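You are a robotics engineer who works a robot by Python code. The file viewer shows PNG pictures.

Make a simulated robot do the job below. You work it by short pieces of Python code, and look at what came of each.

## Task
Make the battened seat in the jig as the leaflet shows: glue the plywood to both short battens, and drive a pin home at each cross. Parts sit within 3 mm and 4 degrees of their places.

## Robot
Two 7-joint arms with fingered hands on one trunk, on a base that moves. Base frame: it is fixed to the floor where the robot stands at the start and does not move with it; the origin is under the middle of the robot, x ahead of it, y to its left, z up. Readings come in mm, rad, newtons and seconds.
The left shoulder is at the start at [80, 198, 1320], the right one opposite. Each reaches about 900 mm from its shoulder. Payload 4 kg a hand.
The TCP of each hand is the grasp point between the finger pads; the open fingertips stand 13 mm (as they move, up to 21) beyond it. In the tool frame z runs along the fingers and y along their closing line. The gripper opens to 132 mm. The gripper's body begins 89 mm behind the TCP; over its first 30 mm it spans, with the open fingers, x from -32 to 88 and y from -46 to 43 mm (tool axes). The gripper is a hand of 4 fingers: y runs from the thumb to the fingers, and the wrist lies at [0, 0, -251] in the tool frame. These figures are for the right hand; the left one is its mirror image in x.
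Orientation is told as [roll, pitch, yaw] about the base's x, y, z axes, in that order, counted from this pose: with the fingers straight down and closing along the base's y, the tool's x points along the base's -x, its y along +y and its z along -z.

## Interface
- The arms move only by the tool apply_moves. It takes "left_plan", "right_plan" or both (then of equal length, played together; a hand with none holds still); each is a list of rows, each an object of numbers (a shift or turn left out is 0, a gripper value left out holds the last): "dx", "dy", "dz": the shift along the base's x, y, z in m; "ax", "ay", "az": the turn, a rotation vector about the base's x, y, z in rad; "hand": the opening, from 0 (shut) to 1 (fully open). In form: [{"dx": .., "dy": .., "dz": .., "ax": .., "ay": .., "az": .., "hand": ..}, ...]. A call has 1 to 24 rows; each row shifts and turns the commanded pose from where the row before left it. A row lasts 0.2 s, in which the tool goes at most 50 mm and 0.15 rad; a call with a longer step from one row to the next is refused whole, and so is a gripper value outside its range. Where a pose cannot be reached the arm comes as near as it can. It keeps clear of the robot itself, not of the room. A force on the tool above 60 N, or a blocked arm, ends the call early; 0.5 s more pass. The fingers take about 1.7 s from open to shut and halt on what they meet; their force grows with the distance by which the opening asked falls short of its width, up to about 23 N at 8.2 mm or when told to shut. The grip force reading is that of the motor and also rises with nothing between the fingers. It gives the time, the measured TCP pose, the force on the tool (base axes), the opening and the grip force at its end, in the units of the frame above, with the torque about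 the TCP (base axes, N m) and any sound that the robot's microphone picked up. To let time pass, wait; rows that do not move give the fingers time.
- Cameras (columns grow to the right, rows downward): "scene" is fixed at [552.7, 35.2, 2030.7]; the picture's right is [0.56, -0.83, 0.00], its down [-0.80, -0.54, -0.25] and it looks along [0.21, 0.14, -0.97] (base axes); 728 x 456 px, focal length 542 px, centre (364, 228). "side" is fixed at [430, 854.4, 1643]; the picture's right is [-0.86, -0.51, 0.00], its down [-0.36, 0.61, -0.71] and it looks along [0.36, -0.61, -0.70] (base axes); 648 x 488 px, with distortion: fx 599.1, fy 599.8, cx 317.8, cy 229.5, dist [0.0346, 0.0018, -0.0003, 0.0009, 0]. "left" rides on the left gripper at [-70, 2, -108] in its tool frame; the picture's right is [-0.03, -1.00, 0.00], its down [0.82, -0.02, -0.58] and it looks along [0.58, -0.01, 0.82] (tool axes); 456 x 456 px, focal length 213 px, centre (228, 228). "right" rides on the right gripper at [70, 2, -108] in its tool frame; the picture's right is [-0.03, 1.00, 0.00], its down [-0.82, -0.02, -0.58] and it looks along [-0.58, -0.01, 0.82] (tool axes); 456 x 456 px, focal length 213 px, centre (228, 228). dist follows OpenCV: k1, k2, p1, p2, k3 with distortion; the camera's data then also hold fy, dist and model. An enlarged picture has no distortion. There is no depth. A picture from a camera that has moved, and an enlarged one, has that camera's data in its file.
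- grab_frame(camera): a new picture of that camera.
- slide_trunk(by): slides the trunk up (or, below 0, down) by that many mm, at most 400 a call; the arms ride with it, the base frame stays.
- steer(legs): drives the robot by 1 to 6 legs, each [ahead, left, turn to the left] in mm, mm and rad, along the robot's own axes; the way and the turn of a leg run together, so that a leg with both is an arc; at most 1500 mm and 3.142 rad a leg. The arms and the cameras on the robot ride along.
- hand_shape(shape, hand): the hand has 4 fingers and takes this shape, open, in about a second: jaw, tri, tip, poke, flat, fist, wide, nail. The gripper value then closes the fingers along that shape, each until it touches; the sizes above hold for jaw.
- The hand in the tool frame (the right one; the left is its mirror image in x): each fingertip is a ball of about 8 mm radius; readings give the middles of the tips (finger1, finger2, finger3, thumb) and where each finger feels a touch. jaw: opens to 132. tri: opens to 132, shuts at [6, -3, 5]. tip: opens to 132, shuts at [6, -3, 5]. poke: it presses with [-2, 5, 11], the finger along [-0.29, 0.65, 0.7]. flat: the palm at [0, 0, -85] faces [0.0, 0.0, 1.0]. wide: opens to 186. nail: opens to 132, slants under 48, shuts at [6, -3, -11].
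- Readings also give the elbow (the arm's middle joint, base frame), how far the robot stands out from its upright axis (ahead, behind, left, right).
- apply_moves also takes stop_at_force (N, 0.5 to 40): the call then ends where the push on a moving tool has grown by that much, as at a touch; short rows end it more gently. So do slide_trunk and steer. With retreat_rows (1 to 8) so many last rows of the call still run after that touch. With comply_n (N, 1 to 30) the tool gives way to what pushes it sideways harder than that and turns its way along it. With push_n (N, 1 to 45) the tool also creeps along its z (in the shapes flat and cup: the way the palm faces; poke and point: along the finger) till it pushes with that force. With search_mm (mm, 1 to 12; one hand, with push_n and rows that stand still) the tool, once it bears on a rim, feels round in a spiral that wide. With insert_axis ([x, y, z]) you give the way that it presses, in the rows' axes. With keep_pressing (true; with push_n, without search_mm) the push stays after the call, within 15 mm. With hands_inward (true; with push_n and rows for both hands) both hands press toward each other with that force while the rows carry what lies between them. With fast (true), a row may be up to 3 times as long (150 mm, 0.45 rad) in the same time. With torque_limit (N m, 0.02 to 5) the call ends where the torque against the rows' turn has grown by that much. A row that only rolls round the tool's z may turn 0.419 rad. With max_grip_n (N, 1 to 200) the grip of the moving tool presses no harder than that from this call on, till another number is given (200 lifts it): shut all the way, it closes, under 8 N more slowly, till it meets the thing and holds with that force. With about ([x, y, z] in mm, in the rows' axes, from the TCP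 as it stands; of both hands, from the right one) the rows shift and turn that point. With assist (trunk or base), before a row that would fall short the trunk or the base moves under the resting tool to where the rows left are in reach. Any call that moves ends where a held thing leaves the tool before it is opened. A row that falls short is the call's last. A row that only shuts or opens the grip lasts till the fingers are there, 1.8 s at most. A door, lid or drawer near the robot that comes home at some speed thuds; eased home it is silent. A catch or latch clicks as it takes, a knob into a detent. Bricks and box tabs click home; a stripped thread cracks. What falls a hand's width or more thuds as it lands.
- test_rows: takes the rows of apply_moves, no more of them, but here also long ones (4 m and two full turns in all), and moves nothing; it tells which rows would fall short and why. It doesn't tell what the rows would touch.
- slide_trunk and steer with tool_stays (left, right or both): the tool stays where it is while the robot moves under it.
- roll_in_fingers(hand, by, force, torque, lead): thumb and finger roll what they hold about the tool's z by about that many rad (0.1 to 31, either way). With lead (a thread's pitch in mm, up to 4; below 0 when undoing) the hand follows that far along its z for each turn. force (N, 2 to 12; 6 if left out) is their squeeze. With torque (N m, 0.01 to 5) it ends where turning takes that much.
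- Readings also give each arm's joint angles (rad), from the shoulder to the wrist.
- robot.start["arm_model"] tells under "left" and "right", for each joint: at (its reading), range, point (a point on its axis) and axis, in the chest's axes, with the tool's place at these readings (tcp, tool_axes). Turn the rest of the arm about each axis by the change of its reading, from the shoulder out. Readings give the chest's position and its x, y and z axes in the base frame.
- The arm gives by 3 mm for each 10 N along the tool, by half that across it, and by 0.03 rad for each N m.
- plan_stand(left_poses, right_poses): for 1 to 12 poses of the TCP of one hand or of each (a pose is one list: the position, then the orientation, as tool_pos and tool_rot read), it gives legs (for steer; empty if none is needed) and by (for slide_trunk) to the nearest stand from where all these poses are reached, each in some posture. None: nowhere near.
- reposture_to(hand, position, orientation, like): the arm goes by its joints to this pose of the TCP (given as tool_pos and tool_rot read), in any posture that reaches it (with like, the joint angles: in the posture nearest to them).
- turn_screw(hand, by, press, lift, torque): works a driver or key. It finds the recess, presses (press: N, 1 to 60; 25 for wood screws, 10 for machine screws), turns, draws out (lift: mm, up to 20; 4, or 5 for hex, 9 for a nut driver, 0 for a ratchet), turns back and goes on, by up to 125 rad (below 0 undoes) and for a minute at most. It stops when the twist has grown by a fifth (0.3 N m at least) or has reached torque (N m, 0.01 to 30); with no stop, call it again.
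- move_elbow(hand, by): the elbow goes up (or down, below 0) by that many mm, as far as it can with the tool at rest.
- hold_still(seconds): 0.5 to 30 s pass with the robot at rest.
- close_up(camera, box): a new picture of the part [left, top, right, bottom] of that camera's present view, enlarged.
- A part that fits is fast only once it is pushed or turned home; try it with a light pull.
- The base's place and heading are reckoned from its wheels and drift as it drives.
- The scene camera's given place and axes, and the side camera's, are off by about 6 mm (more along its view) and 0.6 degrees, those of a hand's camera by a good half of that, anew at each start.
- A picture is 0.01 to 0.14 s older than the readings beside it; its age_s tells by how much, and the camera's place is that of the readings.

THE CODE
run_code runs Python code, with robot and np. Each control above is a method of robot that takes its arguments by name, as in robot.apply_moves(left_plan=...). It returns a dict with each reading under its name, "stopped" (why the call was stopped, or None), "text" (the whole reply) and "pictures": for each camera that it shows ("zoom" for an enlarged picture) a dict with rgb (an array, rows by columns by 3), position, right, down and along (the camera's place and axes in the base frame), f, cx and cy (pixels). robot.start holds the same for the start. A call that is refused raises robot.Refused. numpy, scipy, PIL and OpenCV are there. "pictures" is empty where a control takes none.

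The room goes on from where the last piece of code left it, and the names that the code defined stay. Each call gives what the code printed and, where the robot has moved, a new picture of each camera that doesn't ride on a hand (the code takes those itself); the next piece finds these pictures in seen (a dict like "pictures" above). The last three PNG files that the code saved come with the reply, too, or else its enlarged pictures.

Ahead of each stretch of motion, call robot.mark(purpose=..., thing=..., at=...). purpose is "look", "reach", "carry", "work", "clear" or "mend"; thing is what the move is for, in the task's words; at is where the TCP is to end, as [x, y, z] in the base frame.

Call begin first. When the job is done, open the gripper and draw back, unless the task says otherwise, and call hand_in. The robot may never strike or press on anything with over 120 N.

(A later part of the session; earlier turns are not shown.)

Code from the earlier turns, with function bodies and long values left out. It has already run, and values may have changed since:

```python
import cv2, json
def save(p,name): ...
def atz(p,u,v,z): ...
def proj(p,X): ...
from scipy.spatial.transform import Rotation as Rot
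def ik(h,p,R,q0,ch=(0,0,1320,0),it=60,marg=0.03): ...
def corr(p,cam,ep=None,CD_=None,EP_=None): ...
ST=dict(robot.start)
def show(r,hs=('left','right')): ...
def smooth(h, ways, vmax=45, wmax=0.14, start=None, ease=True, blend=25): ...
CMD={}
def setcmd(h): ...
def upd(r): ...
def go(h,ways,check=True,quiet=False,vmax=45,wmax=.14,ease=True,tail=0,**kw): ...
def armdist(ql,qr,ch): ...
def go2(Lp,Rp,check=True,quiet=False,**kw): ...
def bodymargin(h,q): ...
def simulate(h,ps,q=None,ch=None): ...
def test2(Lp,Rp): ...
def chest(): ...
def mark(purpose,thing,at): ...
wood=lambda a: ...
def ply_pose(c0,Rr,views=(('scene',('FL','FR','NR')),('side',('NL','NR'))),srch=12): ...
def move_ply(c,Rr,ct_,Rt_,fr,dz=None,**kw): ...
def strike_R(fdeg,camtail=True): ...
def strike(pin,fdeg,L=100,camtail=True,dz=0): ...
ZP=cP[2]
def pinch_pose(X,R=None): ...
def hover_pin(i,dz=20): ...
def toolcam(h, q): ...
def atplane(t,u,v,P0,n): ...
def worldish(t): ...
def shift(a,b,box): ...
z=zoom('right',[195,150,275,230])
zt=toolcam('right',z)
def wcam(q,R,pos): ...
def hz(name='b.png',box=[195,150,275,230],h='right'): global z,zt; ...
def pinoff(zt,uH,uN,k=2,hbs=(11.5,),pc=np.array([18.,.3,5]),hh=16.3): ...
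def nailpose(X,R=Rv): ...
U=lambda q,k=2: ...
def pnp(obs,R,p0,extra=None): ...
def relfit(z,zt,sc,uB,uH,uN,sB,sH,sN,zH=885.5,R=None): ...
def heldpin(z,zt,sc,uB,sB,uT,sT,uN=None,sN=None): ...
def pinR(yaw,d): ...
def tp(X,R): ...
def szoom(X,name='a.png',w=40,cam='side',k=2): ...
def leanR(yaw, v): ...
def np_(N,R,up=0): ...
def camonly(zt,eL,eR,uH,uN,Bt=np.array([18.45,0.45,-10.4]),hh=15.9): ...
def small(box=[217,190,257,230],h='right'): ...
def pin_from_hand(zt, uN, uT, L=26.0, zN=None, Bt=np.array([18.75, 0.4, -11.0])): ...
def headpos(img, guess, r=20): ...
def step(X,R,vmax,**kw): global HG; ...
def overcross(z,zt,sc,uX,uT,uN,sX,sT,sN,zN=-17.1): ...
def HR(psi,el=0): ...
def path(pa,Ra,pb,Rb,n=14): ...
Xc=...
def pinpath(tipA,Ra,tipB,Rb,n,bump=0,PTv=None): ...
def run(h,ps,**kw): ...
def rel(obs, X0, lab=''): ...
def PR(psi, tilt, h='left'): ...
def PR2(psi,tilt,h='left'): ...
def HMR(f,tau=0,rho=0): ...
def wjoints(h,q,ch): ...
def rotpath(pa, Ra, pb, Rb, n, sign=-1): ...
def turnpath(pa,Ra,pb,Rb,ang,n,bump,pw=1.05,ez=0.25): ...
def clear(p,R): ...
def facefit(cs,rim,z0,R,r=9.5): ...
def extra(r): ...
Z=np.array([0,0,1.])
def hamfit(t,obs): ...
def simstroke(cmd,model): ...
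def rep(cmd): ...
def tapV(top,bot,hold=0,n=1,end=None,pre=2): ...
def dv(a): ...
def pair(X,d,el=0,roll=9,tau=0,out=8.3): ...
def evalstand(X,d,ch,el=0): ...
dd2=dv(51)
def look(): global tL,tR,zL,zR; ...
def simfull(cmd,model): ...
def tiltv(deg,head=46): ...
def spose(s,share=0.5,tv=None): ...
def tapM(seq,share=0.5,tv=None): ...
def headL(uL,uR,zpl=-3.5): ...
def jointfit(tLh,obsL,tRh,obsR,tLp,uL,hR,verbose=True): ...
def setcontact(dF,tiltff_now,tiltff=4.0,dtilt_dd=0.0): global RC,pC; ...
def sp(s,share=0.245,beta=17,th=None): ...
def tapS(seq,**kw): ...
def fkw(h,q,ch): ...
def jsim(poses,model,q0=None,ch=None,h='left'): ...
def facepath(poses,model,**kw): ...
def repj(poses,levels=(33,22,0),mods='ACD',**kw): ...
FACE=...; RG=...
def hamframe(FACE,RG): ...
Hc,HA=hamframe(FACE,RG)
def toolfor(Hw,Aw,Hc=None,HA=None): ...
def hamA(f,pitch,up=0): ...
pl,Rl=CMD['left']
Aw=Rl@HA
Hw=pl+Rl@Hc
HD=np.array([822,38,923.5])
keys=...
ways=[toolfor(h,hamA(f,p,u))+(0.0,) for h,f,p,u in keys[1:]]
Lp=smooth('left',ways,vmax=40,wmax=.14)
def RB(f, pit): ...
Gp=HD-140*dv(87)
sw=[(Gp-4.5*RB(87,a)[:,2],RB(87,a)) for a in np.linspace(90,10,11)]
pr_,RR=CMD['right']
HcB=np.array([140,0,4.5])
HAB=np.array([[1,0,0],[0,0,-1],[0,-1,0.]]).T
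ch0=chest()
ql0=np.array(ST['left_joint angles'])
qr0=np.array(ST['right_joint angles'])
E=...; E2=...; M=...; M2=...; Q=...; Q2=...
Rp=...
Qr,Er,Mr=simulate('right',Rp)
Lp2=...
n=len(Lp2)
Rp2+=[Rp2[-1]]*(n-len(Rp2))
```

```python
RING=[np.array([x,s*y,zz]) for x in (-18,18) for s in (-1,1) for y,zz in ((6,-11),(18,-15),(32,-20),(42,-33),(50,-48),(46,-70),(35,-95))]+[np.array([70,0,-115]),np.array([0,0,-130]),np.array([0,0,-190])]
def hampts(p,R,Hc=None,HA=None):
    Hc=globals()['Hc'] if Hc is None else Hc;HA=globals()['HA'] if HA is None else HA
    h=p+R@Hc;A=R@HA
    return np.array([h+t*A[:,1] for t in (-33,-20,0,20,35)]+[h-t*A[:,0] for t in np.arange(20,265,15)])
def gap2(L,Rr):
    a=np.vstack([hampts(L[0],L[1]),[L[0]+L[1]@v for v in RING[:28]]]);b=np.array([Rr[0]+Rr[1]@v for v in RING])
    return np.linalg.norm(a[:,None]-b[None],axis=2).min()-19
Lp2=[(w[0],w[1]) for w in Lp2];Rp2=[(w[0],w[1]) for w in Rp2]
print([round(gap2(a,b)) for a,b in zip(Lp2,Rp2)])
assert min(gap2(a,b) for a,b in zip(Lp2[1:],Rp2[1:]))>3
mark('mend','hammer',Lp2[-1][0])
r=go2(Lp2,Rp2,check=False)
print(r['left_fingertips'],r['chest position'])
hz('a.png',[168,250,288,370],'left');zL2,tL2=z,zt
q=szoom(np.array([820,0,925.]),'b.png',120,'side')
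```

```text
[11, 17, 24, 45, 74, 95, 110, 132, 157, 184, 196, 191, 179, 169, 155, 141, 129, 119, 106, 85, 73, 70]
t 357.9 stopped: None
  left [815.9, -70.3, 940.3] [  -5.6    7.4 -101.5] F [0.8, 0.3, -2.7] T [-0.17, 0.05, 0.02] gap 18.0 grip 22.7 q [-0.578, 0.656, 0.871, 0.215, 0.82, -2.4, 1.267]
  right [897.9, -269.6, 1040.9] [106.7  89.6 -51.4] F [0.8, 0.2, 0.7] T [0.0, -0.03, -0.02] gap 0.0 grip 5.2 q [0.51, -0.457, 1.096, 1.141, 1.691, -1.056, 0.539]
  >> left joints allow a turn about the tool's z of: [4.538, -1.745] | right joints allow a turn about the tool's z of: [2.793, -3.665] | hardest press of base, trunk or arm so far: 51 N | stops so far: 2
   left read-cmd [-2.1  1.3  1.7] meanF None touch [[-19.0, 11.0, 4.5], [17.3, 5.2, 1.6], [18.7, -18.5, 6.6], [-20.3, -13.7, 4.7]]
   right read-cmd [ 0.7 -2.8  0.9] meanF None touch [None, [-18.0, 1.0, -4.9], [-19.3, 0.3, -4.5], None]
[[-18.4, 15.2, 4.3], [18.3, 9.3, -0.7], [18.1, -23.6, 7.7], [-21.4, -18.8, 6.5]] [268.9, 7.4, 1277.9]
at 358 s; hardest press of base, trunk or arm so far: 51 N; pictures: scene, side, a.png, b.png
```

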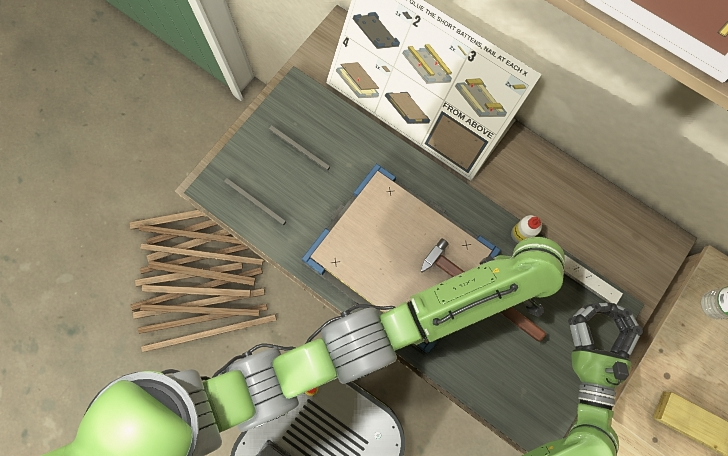

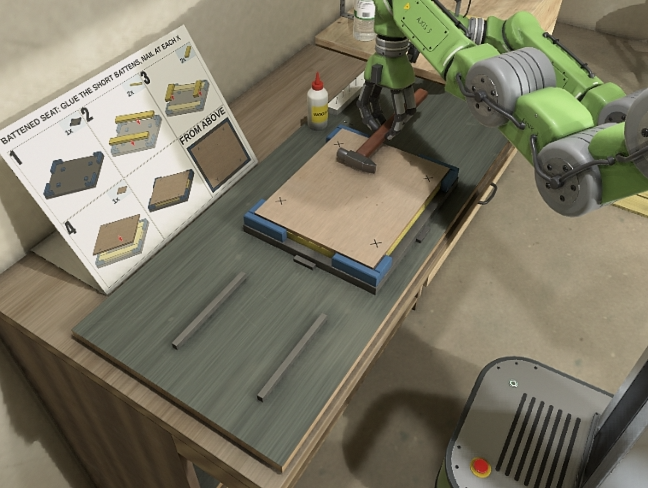

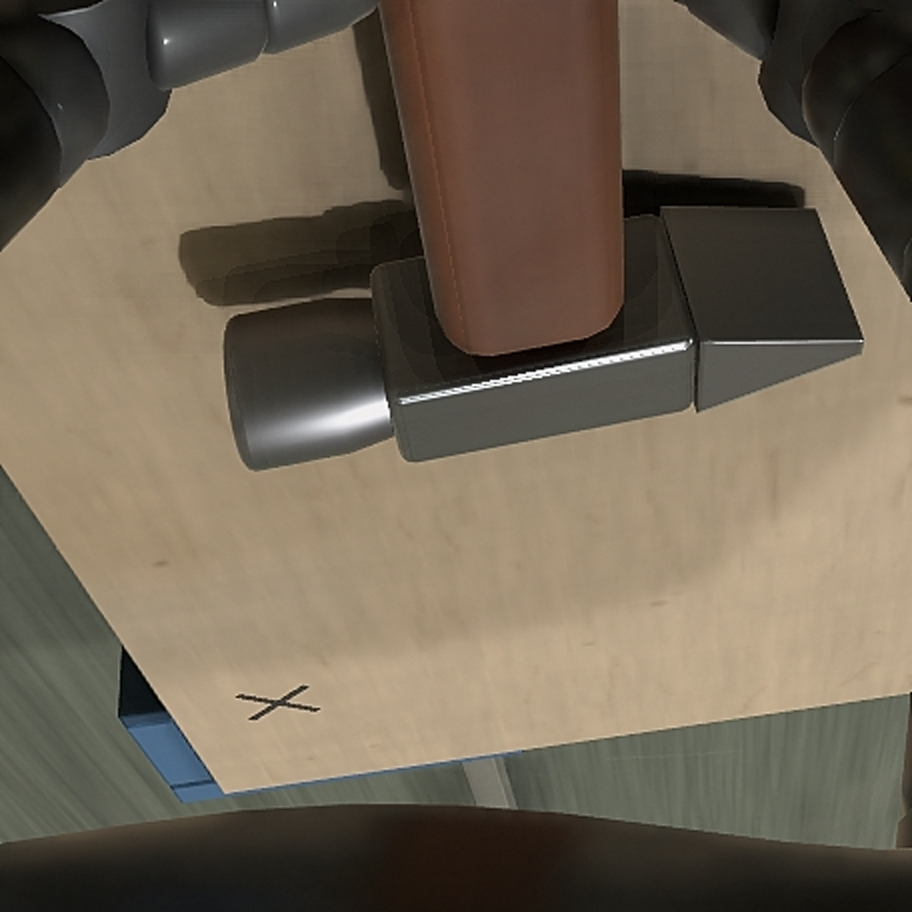

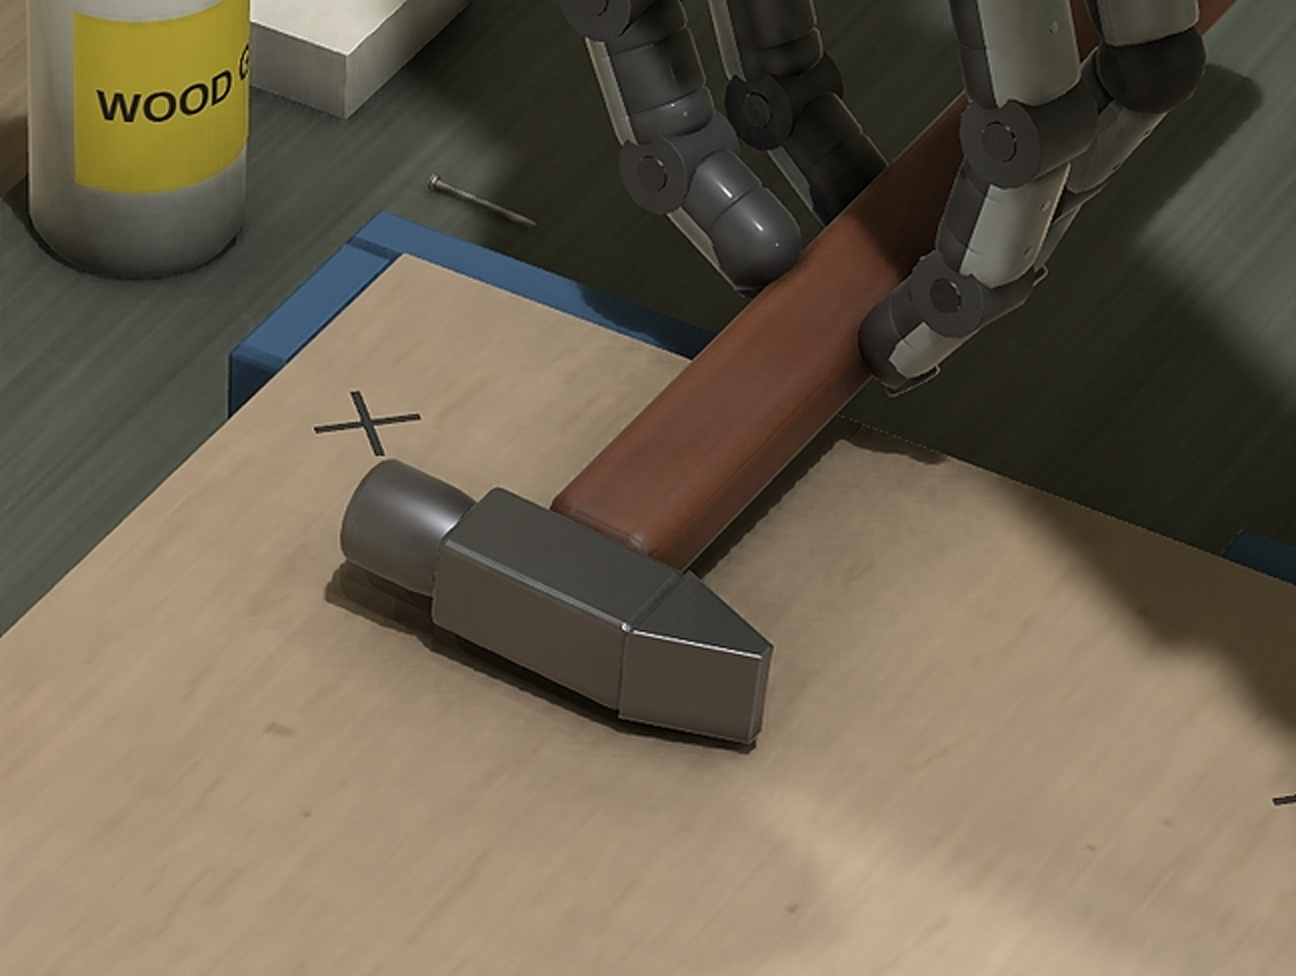

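```python
pl,Rl=CMD['left']
mark('mend','hammer',pl-[0,0,10])
r=run('left',[(pl-[0,0,k],Rl) for k in (3,6,9,11.5,11.5)],stop_at_force=3.5)
print(r['left_torque'])
q=szoom(np.array([820,0,925.]),'b.png',120,'side')
```

```text
t 359.5 stopped: stopped in row 5 (left hand): the force on the tool changed by as much as was asked; the commanded pose now lies on the row's line, as far along as the tool got
  left [816.1, -70.2, 931.3] [  -6.1    8.  -101.6] F [-0.1, -0.6, 0.4] T [0.05, 0.12, 0.0] gap 18.2 grip 23.0 q [-0.579, 0.675, 0.829, 0.216, 0.799, -2.377, 1.251]
  >> left joints allow a turn about the tool's z of: [4.538, -1.745] | hardest press of base, trunk or arm so far: 51 N | stops so far: 2 | stopped in row 5 (left hand): the force on the tool changed by as much as was asked; the commanded pose now lies on the row's line, as far along as the tool got
 tips [[-18.4, 15.2, 4.3], [18.3, 9.3, -0.7], [18.1, -23.6, 7.7], [-21.4, -18.8, 6.5]] touch [[-19.1, 11.5, 3.6], [17.1, 5.7, 1.7], [19.4, -18.2, 6.0], [-20.1, -12.9, 4.1]] meanF None
[0.05, 0.12, 0.0]
at 360 s; hardest press of base, trunk or arm so far: 51 N; pictures: scene, side, b.png
```

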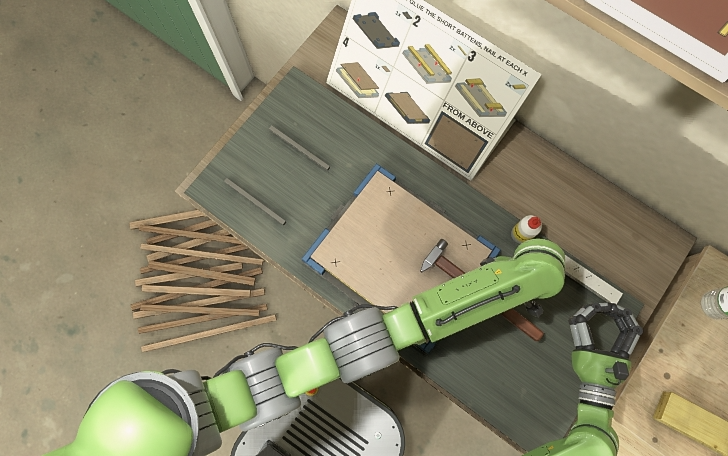

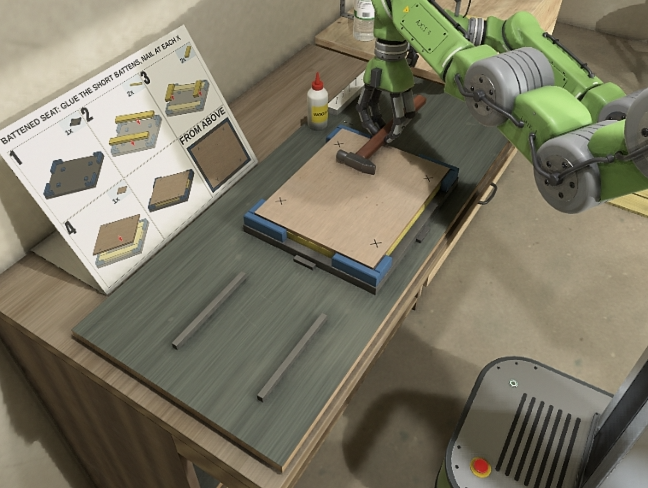

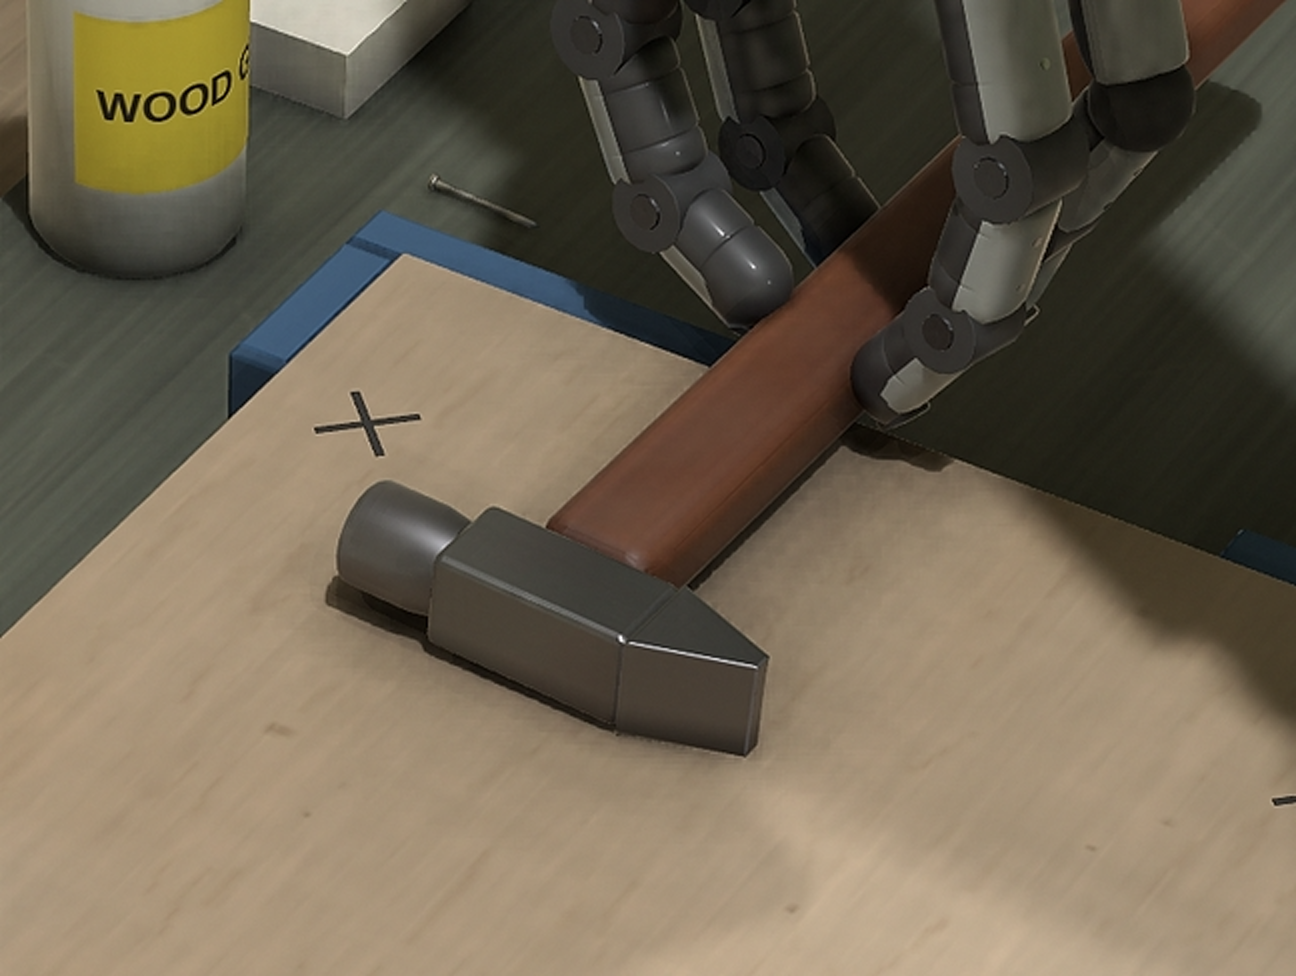

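```python
pl,Rl=CMD['left']
mark('clear','hammer',pl)
r=robot.apply_moves(left_plan=[{'hand':0.36}]);upd(r);show(r,('left',));print(r['left_fingertips'])
hz('a.png',[168,250,288,370],'left');zL2,tL2=z,zt
pL0=robot.grab_frame(camera='left')['pictures']['left'];save(U(pL0,2),'c.png')
q=szoom(np.array([820,-60,925.]),'b.png',160,'side')
```

```text
t 361.5 stopped: None
  left [816.2, -70.1, 931.5] [  -5.8    7.9 -101.5] F [-0.2, 0.7, -0.3] T [0.0, -0.02, -0.03] gap 46.8 grip 0.0 q [-0.578, 0.668, 0.834, 0.222, 0.798, -2.375, 1.25]
  >> left joints allow a turn about the tool's z of: [4.538, -1.745] | hardest press of base, trunk or arm so far: 51 N | stops so far: 2
[[-17.7, 32.1, 4.5], [17.7, 32.0, 5.8], [17.6, -32.0, 6.4], [-19.1, -32.3, 5.6]]
at 362 s; hardest press of base, trunk or arm so far: 51 N; pictures: scene, side, a.png, c.png, b.png
```

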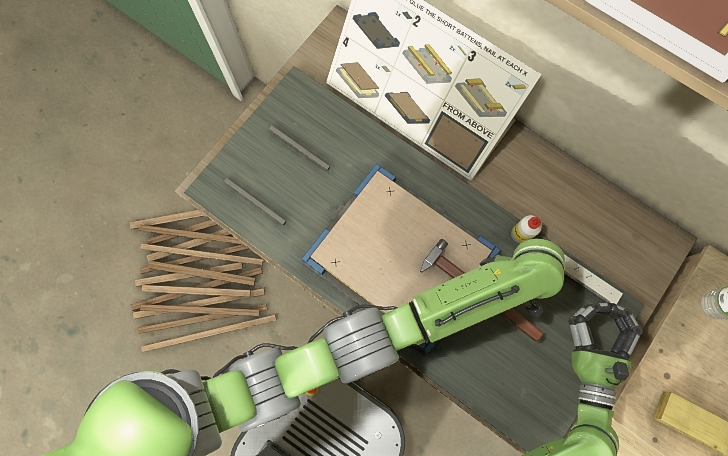

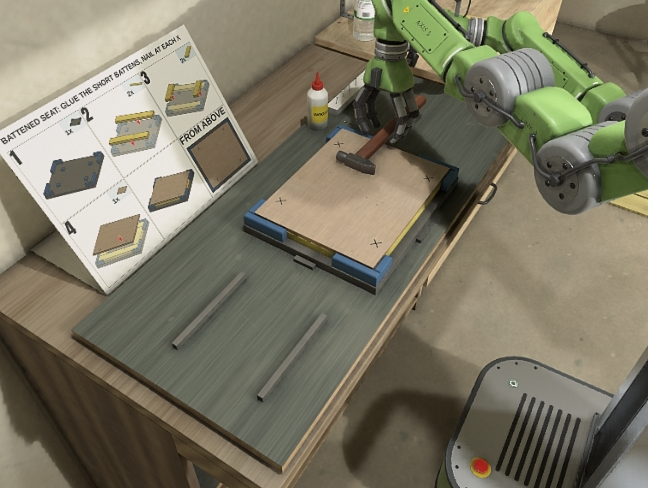

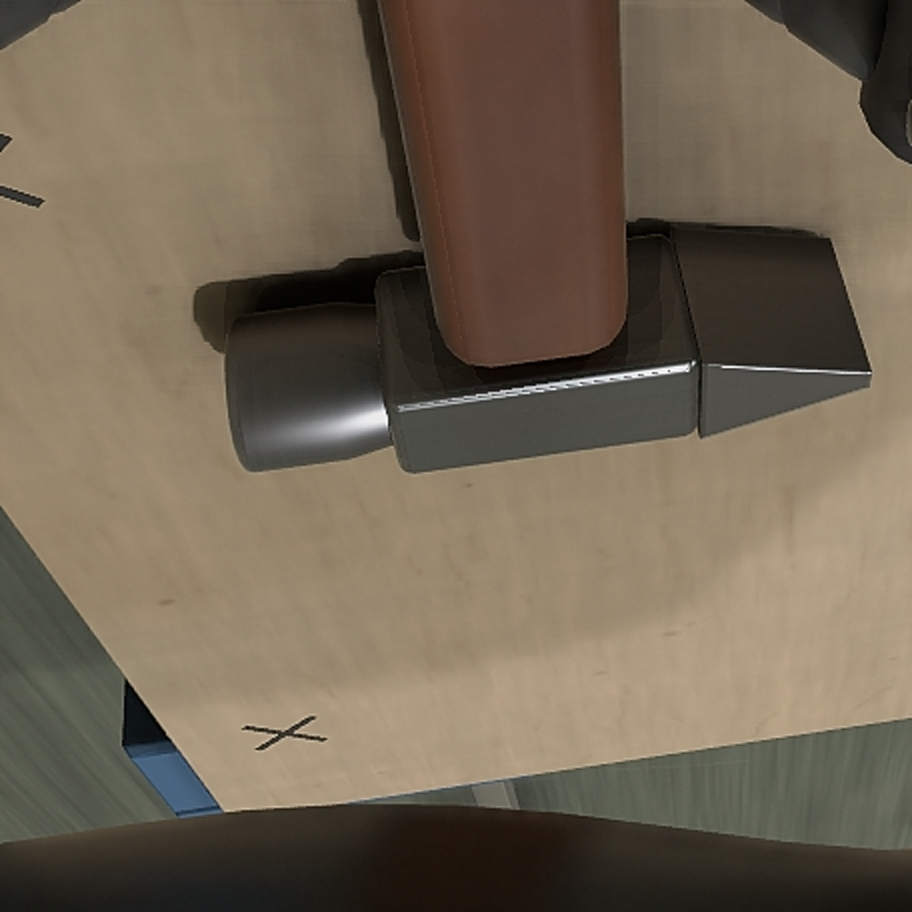

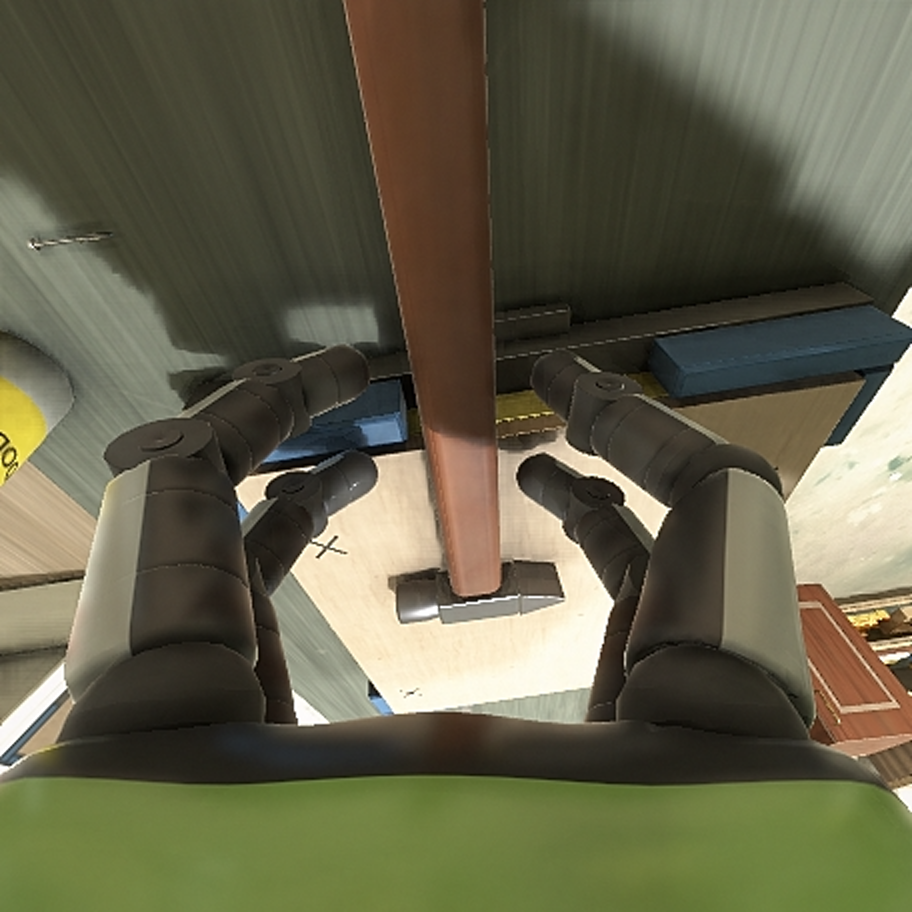

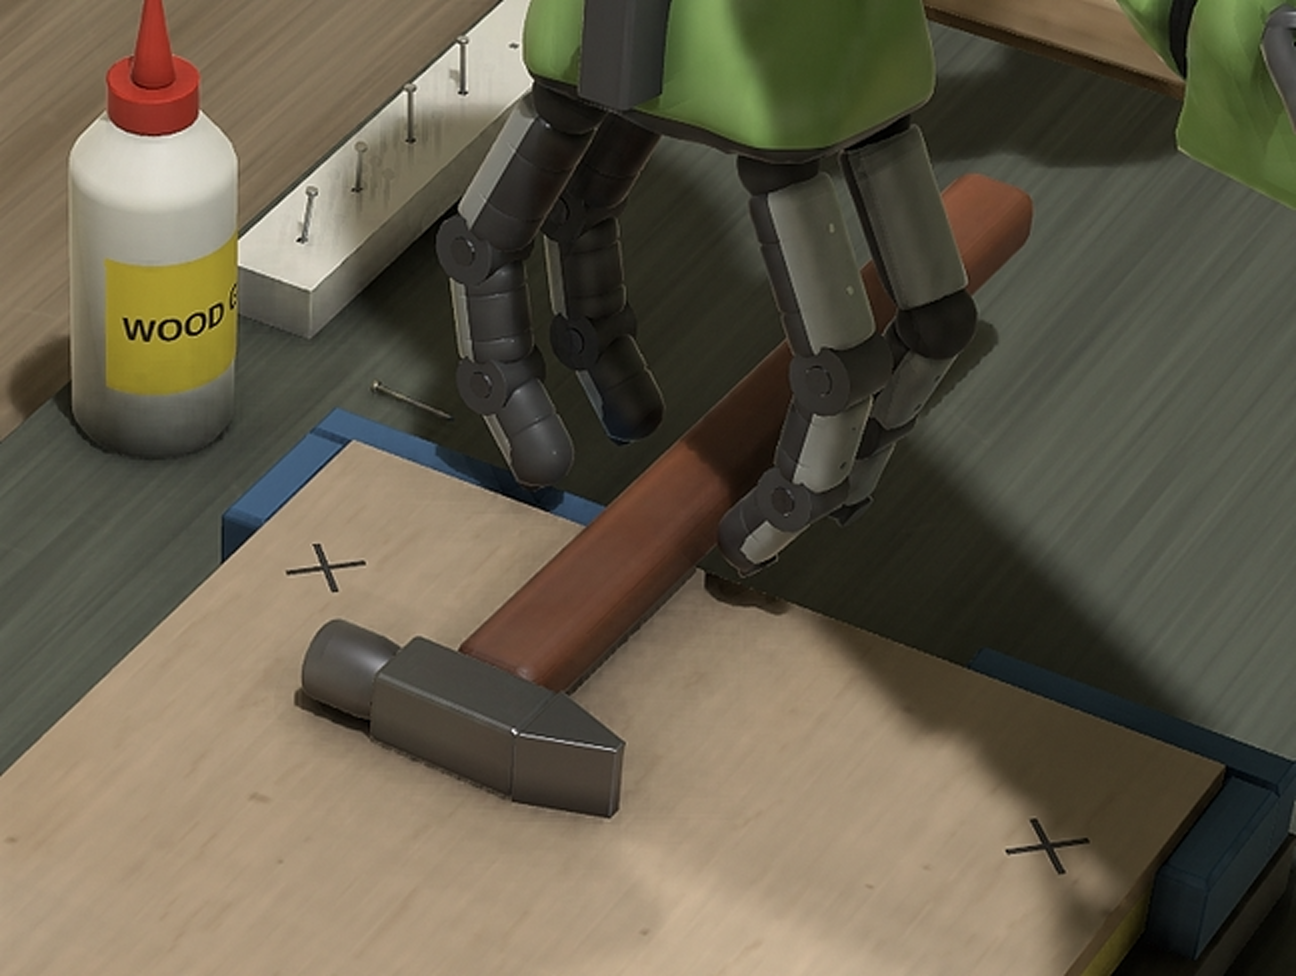

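```python
setcmd('left');pl,Rl=CMD['left']
def wc(t,p,R):
    c=dict(t);c['position']=p+R@np.array(t['position'])
    for k in ('right','down','along'): c[k]=R@np.array(t[k])
    return c
c1=wc(tL2,pl,Rl);c0=wc(toolcam('left',pL0),pl,Rl)
zt_=ZP+18.6
for k,(u,v) in dict(pb_ht=(702,364),pb_ot=(702,438),pt_ht=(870,373),pt_ot=(870,386)).items(): print(k,atz(c1,u/2,v/2,zt_).round(1))
for k,(u,v) in dict(pb_hb=(668,222),pt_hb=(829,239),FLcross=(285,733)).items(): print(k,atz(c1,u/2,v/2,ZP).round(1))
print('FR',atz(c0,328/2,546/2,ZP).round(1),'NR?',Xc['FR'],Xc['FL'])
for u,v in [(343,2),(380,220),(412,410),(448,580)]: print('far side',atz(c0,u/2,v/2,ZP+3).round(1))
for u,v in [(485,2),(491,220),(495,410),(499,580)]: print('near side',atz(c0,u/2,v/2,ZP+15.5).round(1))
print('ply edge',atz(c0,420/2,450/2,ZP).round(1),atz(c0,865/2,374/2,ZP).round(1),'tab',atz(c0,569/2,304/2,880).round(1),'plate',atz(c0,600/2,320/2,885).round(1))
FACE_,RG_=hamfit(tL2,dict(pb_hb=(668,222),pb_ht=(702,364),pb_ot=(702,438),pt_hb=(829,239),pt_ht=(870,373),pt_ot=(870,386),bl_ht=(398,408)))
print(pl.round(1),(pl+Rl@hamframe(FACE_,RG_)[0]).round(1),(Rl@hamframe(FACE_,RG_)[1]).round(3))
```

```text
pb_ht [798.   36.5 932.1]
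pb_ot [799.   57.2 932.1]
pt_ht [776.2  46.7 932.1]
pt_ot [776.1  50.4 932.1]
pb_hb [798.4  32.4 913.5]
pt_hb [776.6  43.8 913.5]
FLcross [889.5 199.7 913.5]
FR [880.9  -4.6 913.5] NR? [880.2         -4.4        913.50080869] [888.2        195.4        913.50080869]
far side [ 817.6 -166.4  916.5]
far side [ 820.9 -130.6  916.5]
far side [826.2 -73.3 916.5]
far side [832.6  37.2 916.5]
near side [ 793.8 -162.1  929. ]
near side [ 796.  -129.3  929. ]
near side [799.8 -76.7 929. ]
near side [807.1  23.7 929. ]
ply edge [827.9 -52.2 913.5] [662.3 -49.1 913.5] tab [762.7 -81.3 880. ] plate [752.1 -75.  885. ]
rot deg [-4.39 -9.73 -8.19] shift [ 2.04 -0.92  0.77] res 3.7 face [114.8  23.2  20. ]
[814.6 -73.1 931.4] [818.8  38.6 925.8] [[ 0.033 -0.999 -0.017]
 [ 0.999  0.034 -0.023]
 [-0.023  0.017 -1.   ]]
at 362 s; hardest press of base, trunk or arm so far: 51 N; pictures: none, as the robot has not moved
```

```python
fH=86.0;HD=np.array([819.5,44,922.9]);Gp=HD-152*dv(fH)
def gB(a,dz=0,L=152): 
    R=RB(fH,a);return (HD-L*dv(fH)-4.5*R[:,2]+[0,0,dz],R)
ways=[gB(82,3,140)+(0.36,15),gB(65,0)+(0.35,)]+[gB(a)+(0.33,) for a in (52,40,28)]+[gB(16)+(0.27,)]
ps=smooth('left',ways,vmax=30,wmax=.14);print(len(ps))
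for p,R,o in ps: 
    ax_=R.T@(HD-p);e_=R.T@dv(fH);c_=ax_-e_*ax_[0]/e_[0]
    print(p.round(0),'handle in tool',c_[1:].round(1),'knuckle z',round((p+R@np.array([18,-57,-50]))[2]),'y',round((p+R@np.array([28,-57,-50]))[1]),round(o,2))
mark('mend','hammer',ps[-1][0])
r=go('left',ways,vmax=30,tail=2,stop_at_force=None) if False else go('left',ways,vmax=30,tail=2)
pL0=robot.grab_frame(camera='left')['pictures']['left'];save(U(pL0,2),'c.png')
q=szoom(np.array([800,-90,925.]),'b.png',120,'side')
q2=szoom(np.array([810,-100,925.]),'a.png',100,'scene')
```

```text
12
[813. -78. 931.] handle in tool [-2.1  8.5] knuckle z 986 y -47 0.36
[811. -88. 931.] handle in tool [-1.2  7.8] knuckle z 978 y -56 0.36
[809. -96. 930.] handle in tool [-0.5  7.1] knuckle z 970 y -64 0.36
[ 808. -102.  929.] handle in tool [-0.4  5.8] knuckle z 959 y -69 0.35
[ 807. -107.  927.] handle in tool [-0.1  4.7] knuckle z 949 y -74 0.35
[ 807. -107.  927.] handle in tool [0.  4.5] knuckle z 938 y -74 0.34
[ 806. -107.  926.] handle in tool [-0.   4.5] knuckle z 928 y -74 0.33
[ 806. -107.  926.] handle in tool [0.  4.5] knuckle z 918 y -74 0.33
[ 805. -107.  925.] handle in tool [-0.   4.5] knuckle z 907 y -74 0.33
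[ 805. -107.  925.] handle in tool [-0.   4.5] knuckle z 897 y -75 0.32
[ 805. -107.  924.] handle in tool [0.  4.5] knuckle z 888 y -75 0.29
[ 805. -107.  924.] handle in tool [-0.   4.5] knuckle z 883 y -75 0.27
t 364.6 stopped: None
  left [807.3, -103.6, 925.0] [ 73.9   0.2 -94. ] F [0.1, 0.2, -1.1] T [-0.01, 0.02, 0.0] gap 35.1 grip 0.1 q [-0.934, -0.304, 0.792, 1.23, -0.801, -1.115, 1.47]
  >> left joints allow a turn about the tool's z of: [4.887, -1.571] | hardest press of base, trunk or arm so far: 51 N | stops so far: 2
  cmd [ 804.6 -107.3  924.1] read-cmd [0.2 0.4 0.9] cam-cmd [ 1.3  0.7 -0.1] [0.   0.19 0.05] meanF [-0.12, 0.12, 0.45]
at 365 s; hardest press of base, trunk or arm so far: 51 N; pictures: scene, side, c.png, b.png, a.png
```

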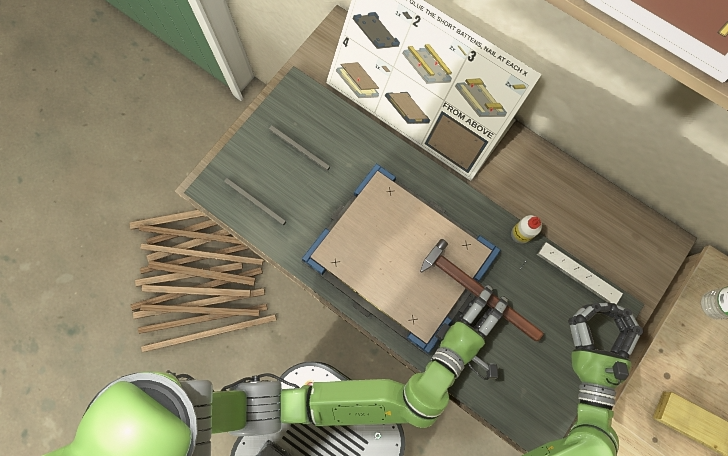

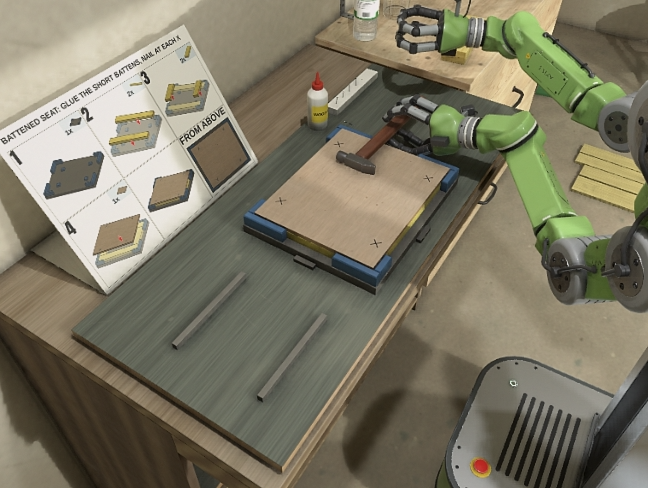

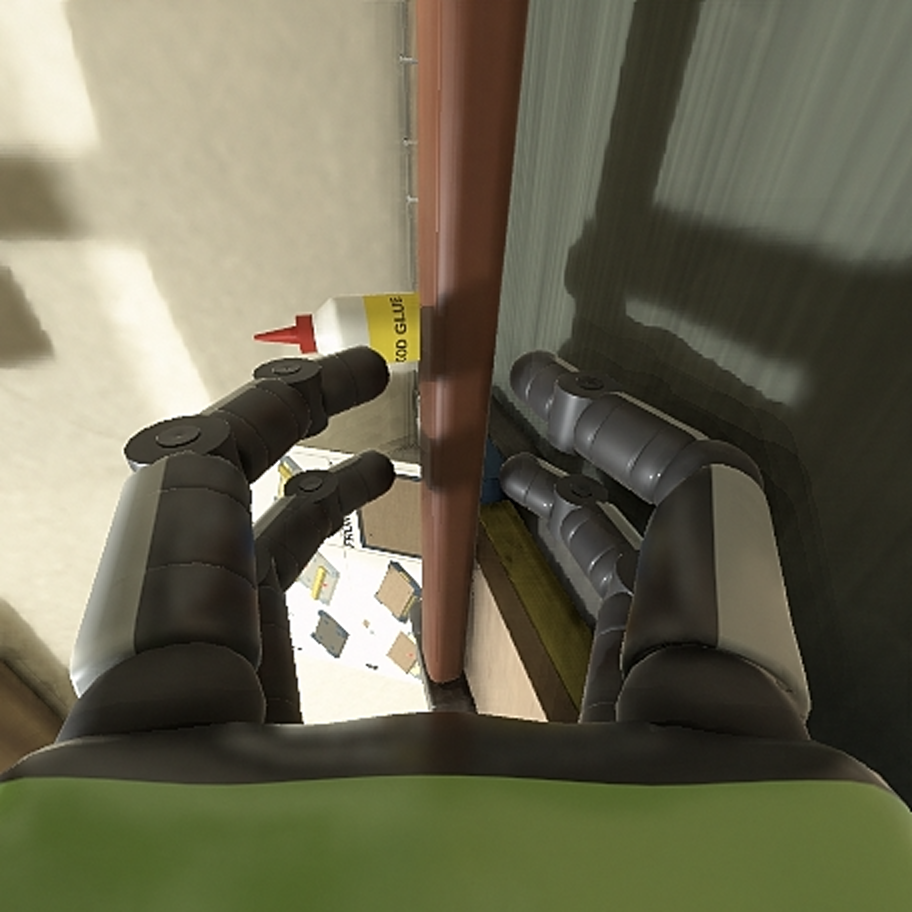

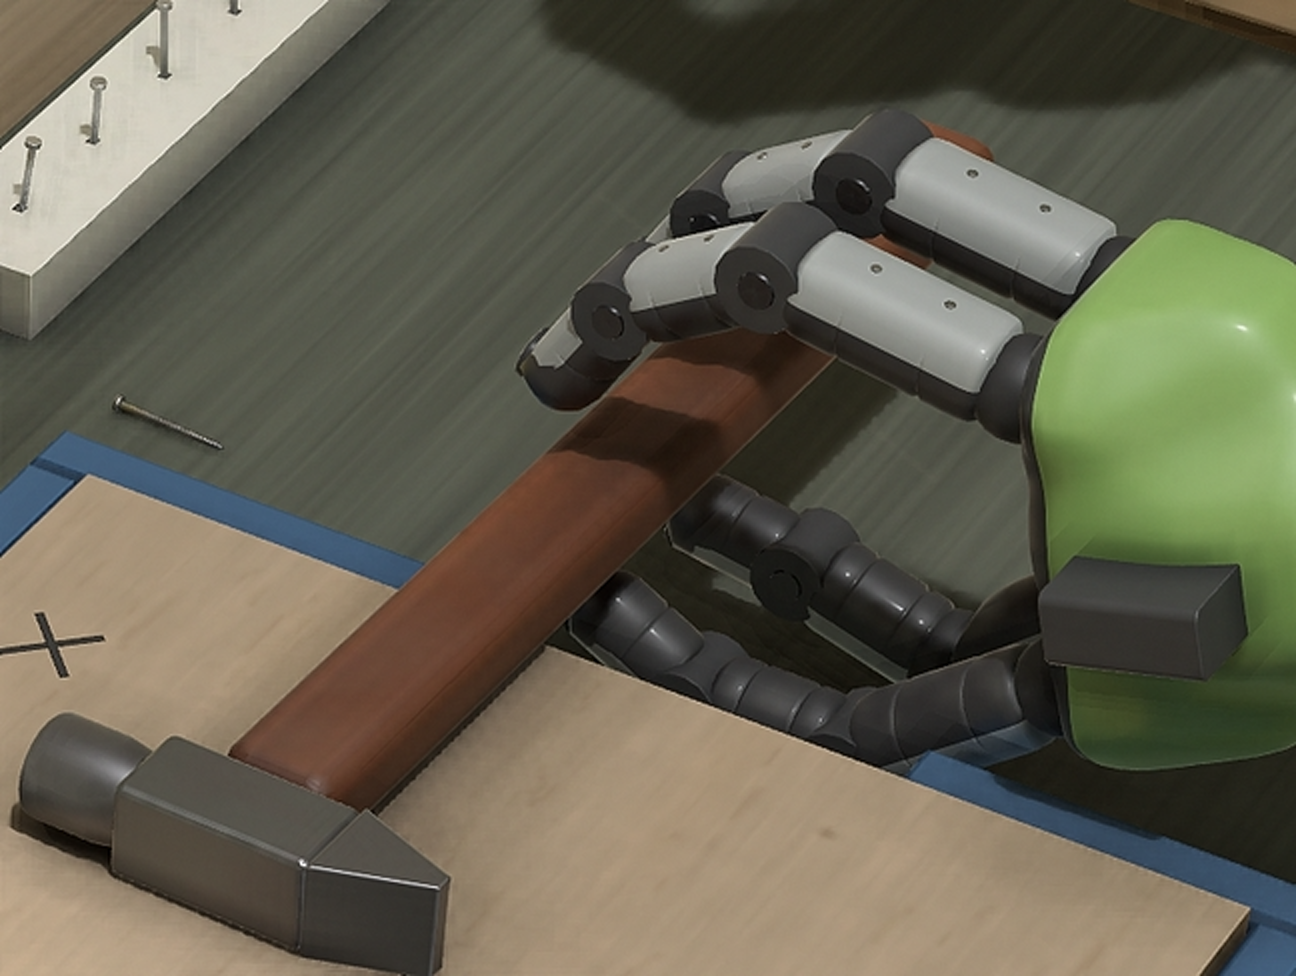

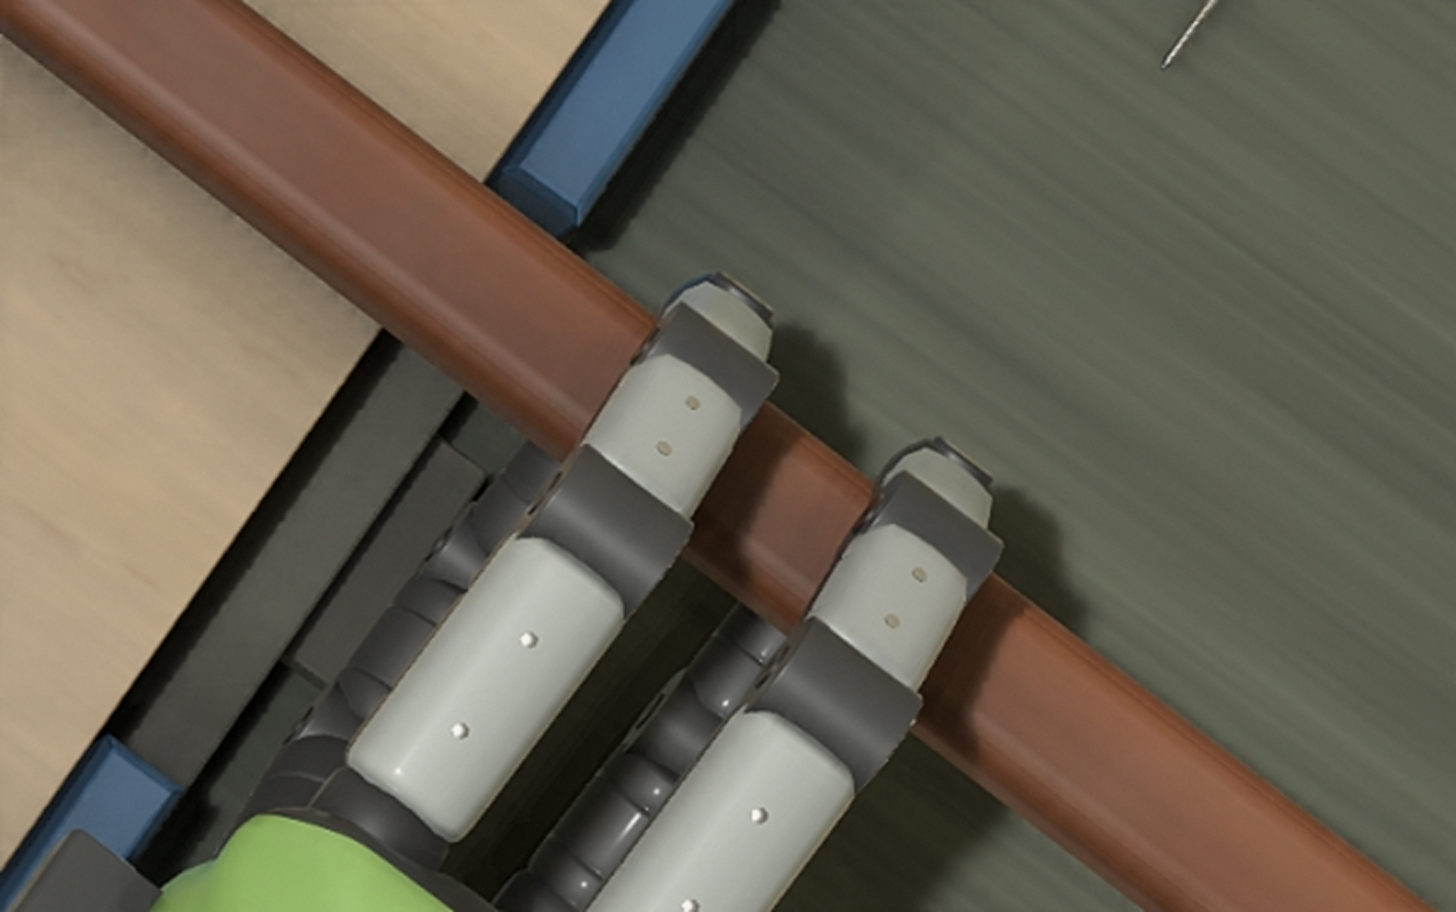

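```python
pl,Rl=CMD['left'];tips=np.array(r['left_fingertips']);print(tips)
def overlay(q,cam,name,pts,circ=(),k=2):
    c=corr(q,cam);im=U(q,k).copy()
    for P,col in pts:
        u=np.array(proj(c,P))*k;cv2.circle(im,tuple(int(round(x)) for x in u),2,col,-1)
    for P,rad,col in circ:
        u=np.array(proj(c,P))*k;rr=rad*c['f']*k/np.dot(P-np.array(c['position']),c['along']);cv2.circle(im,tuple(int(round(x)) for x in u),int(round(rr)),col,1)
    save(im,name)
pts=[(HD-t*dv(fH)+a*dv(fH-90)+[0,0,b],(255,255,0)) for t in range(20,260,6) for a,b in((10,7.5),(-10,7.5),(-10,-7.5))]+[(Xc['FR'],(255,0,0))]
circ=[(pl+Rl@t,8,(0,255,255)) for t in tips]
overlay(q2,'scene','a.png',pts,circ);overlay(q,'side','b.png',pts,circ)
```

```text
[[-18.5  26.9   4.5]
 [ 18.3  26.3   5.2]
 [ 18.5 -26.1   5.1]
 [-18.4 -24.9   5.1]]
at 365 s; hardest press of base, trunk or arm so far: 51 N; pictures: a.png, b.png
```

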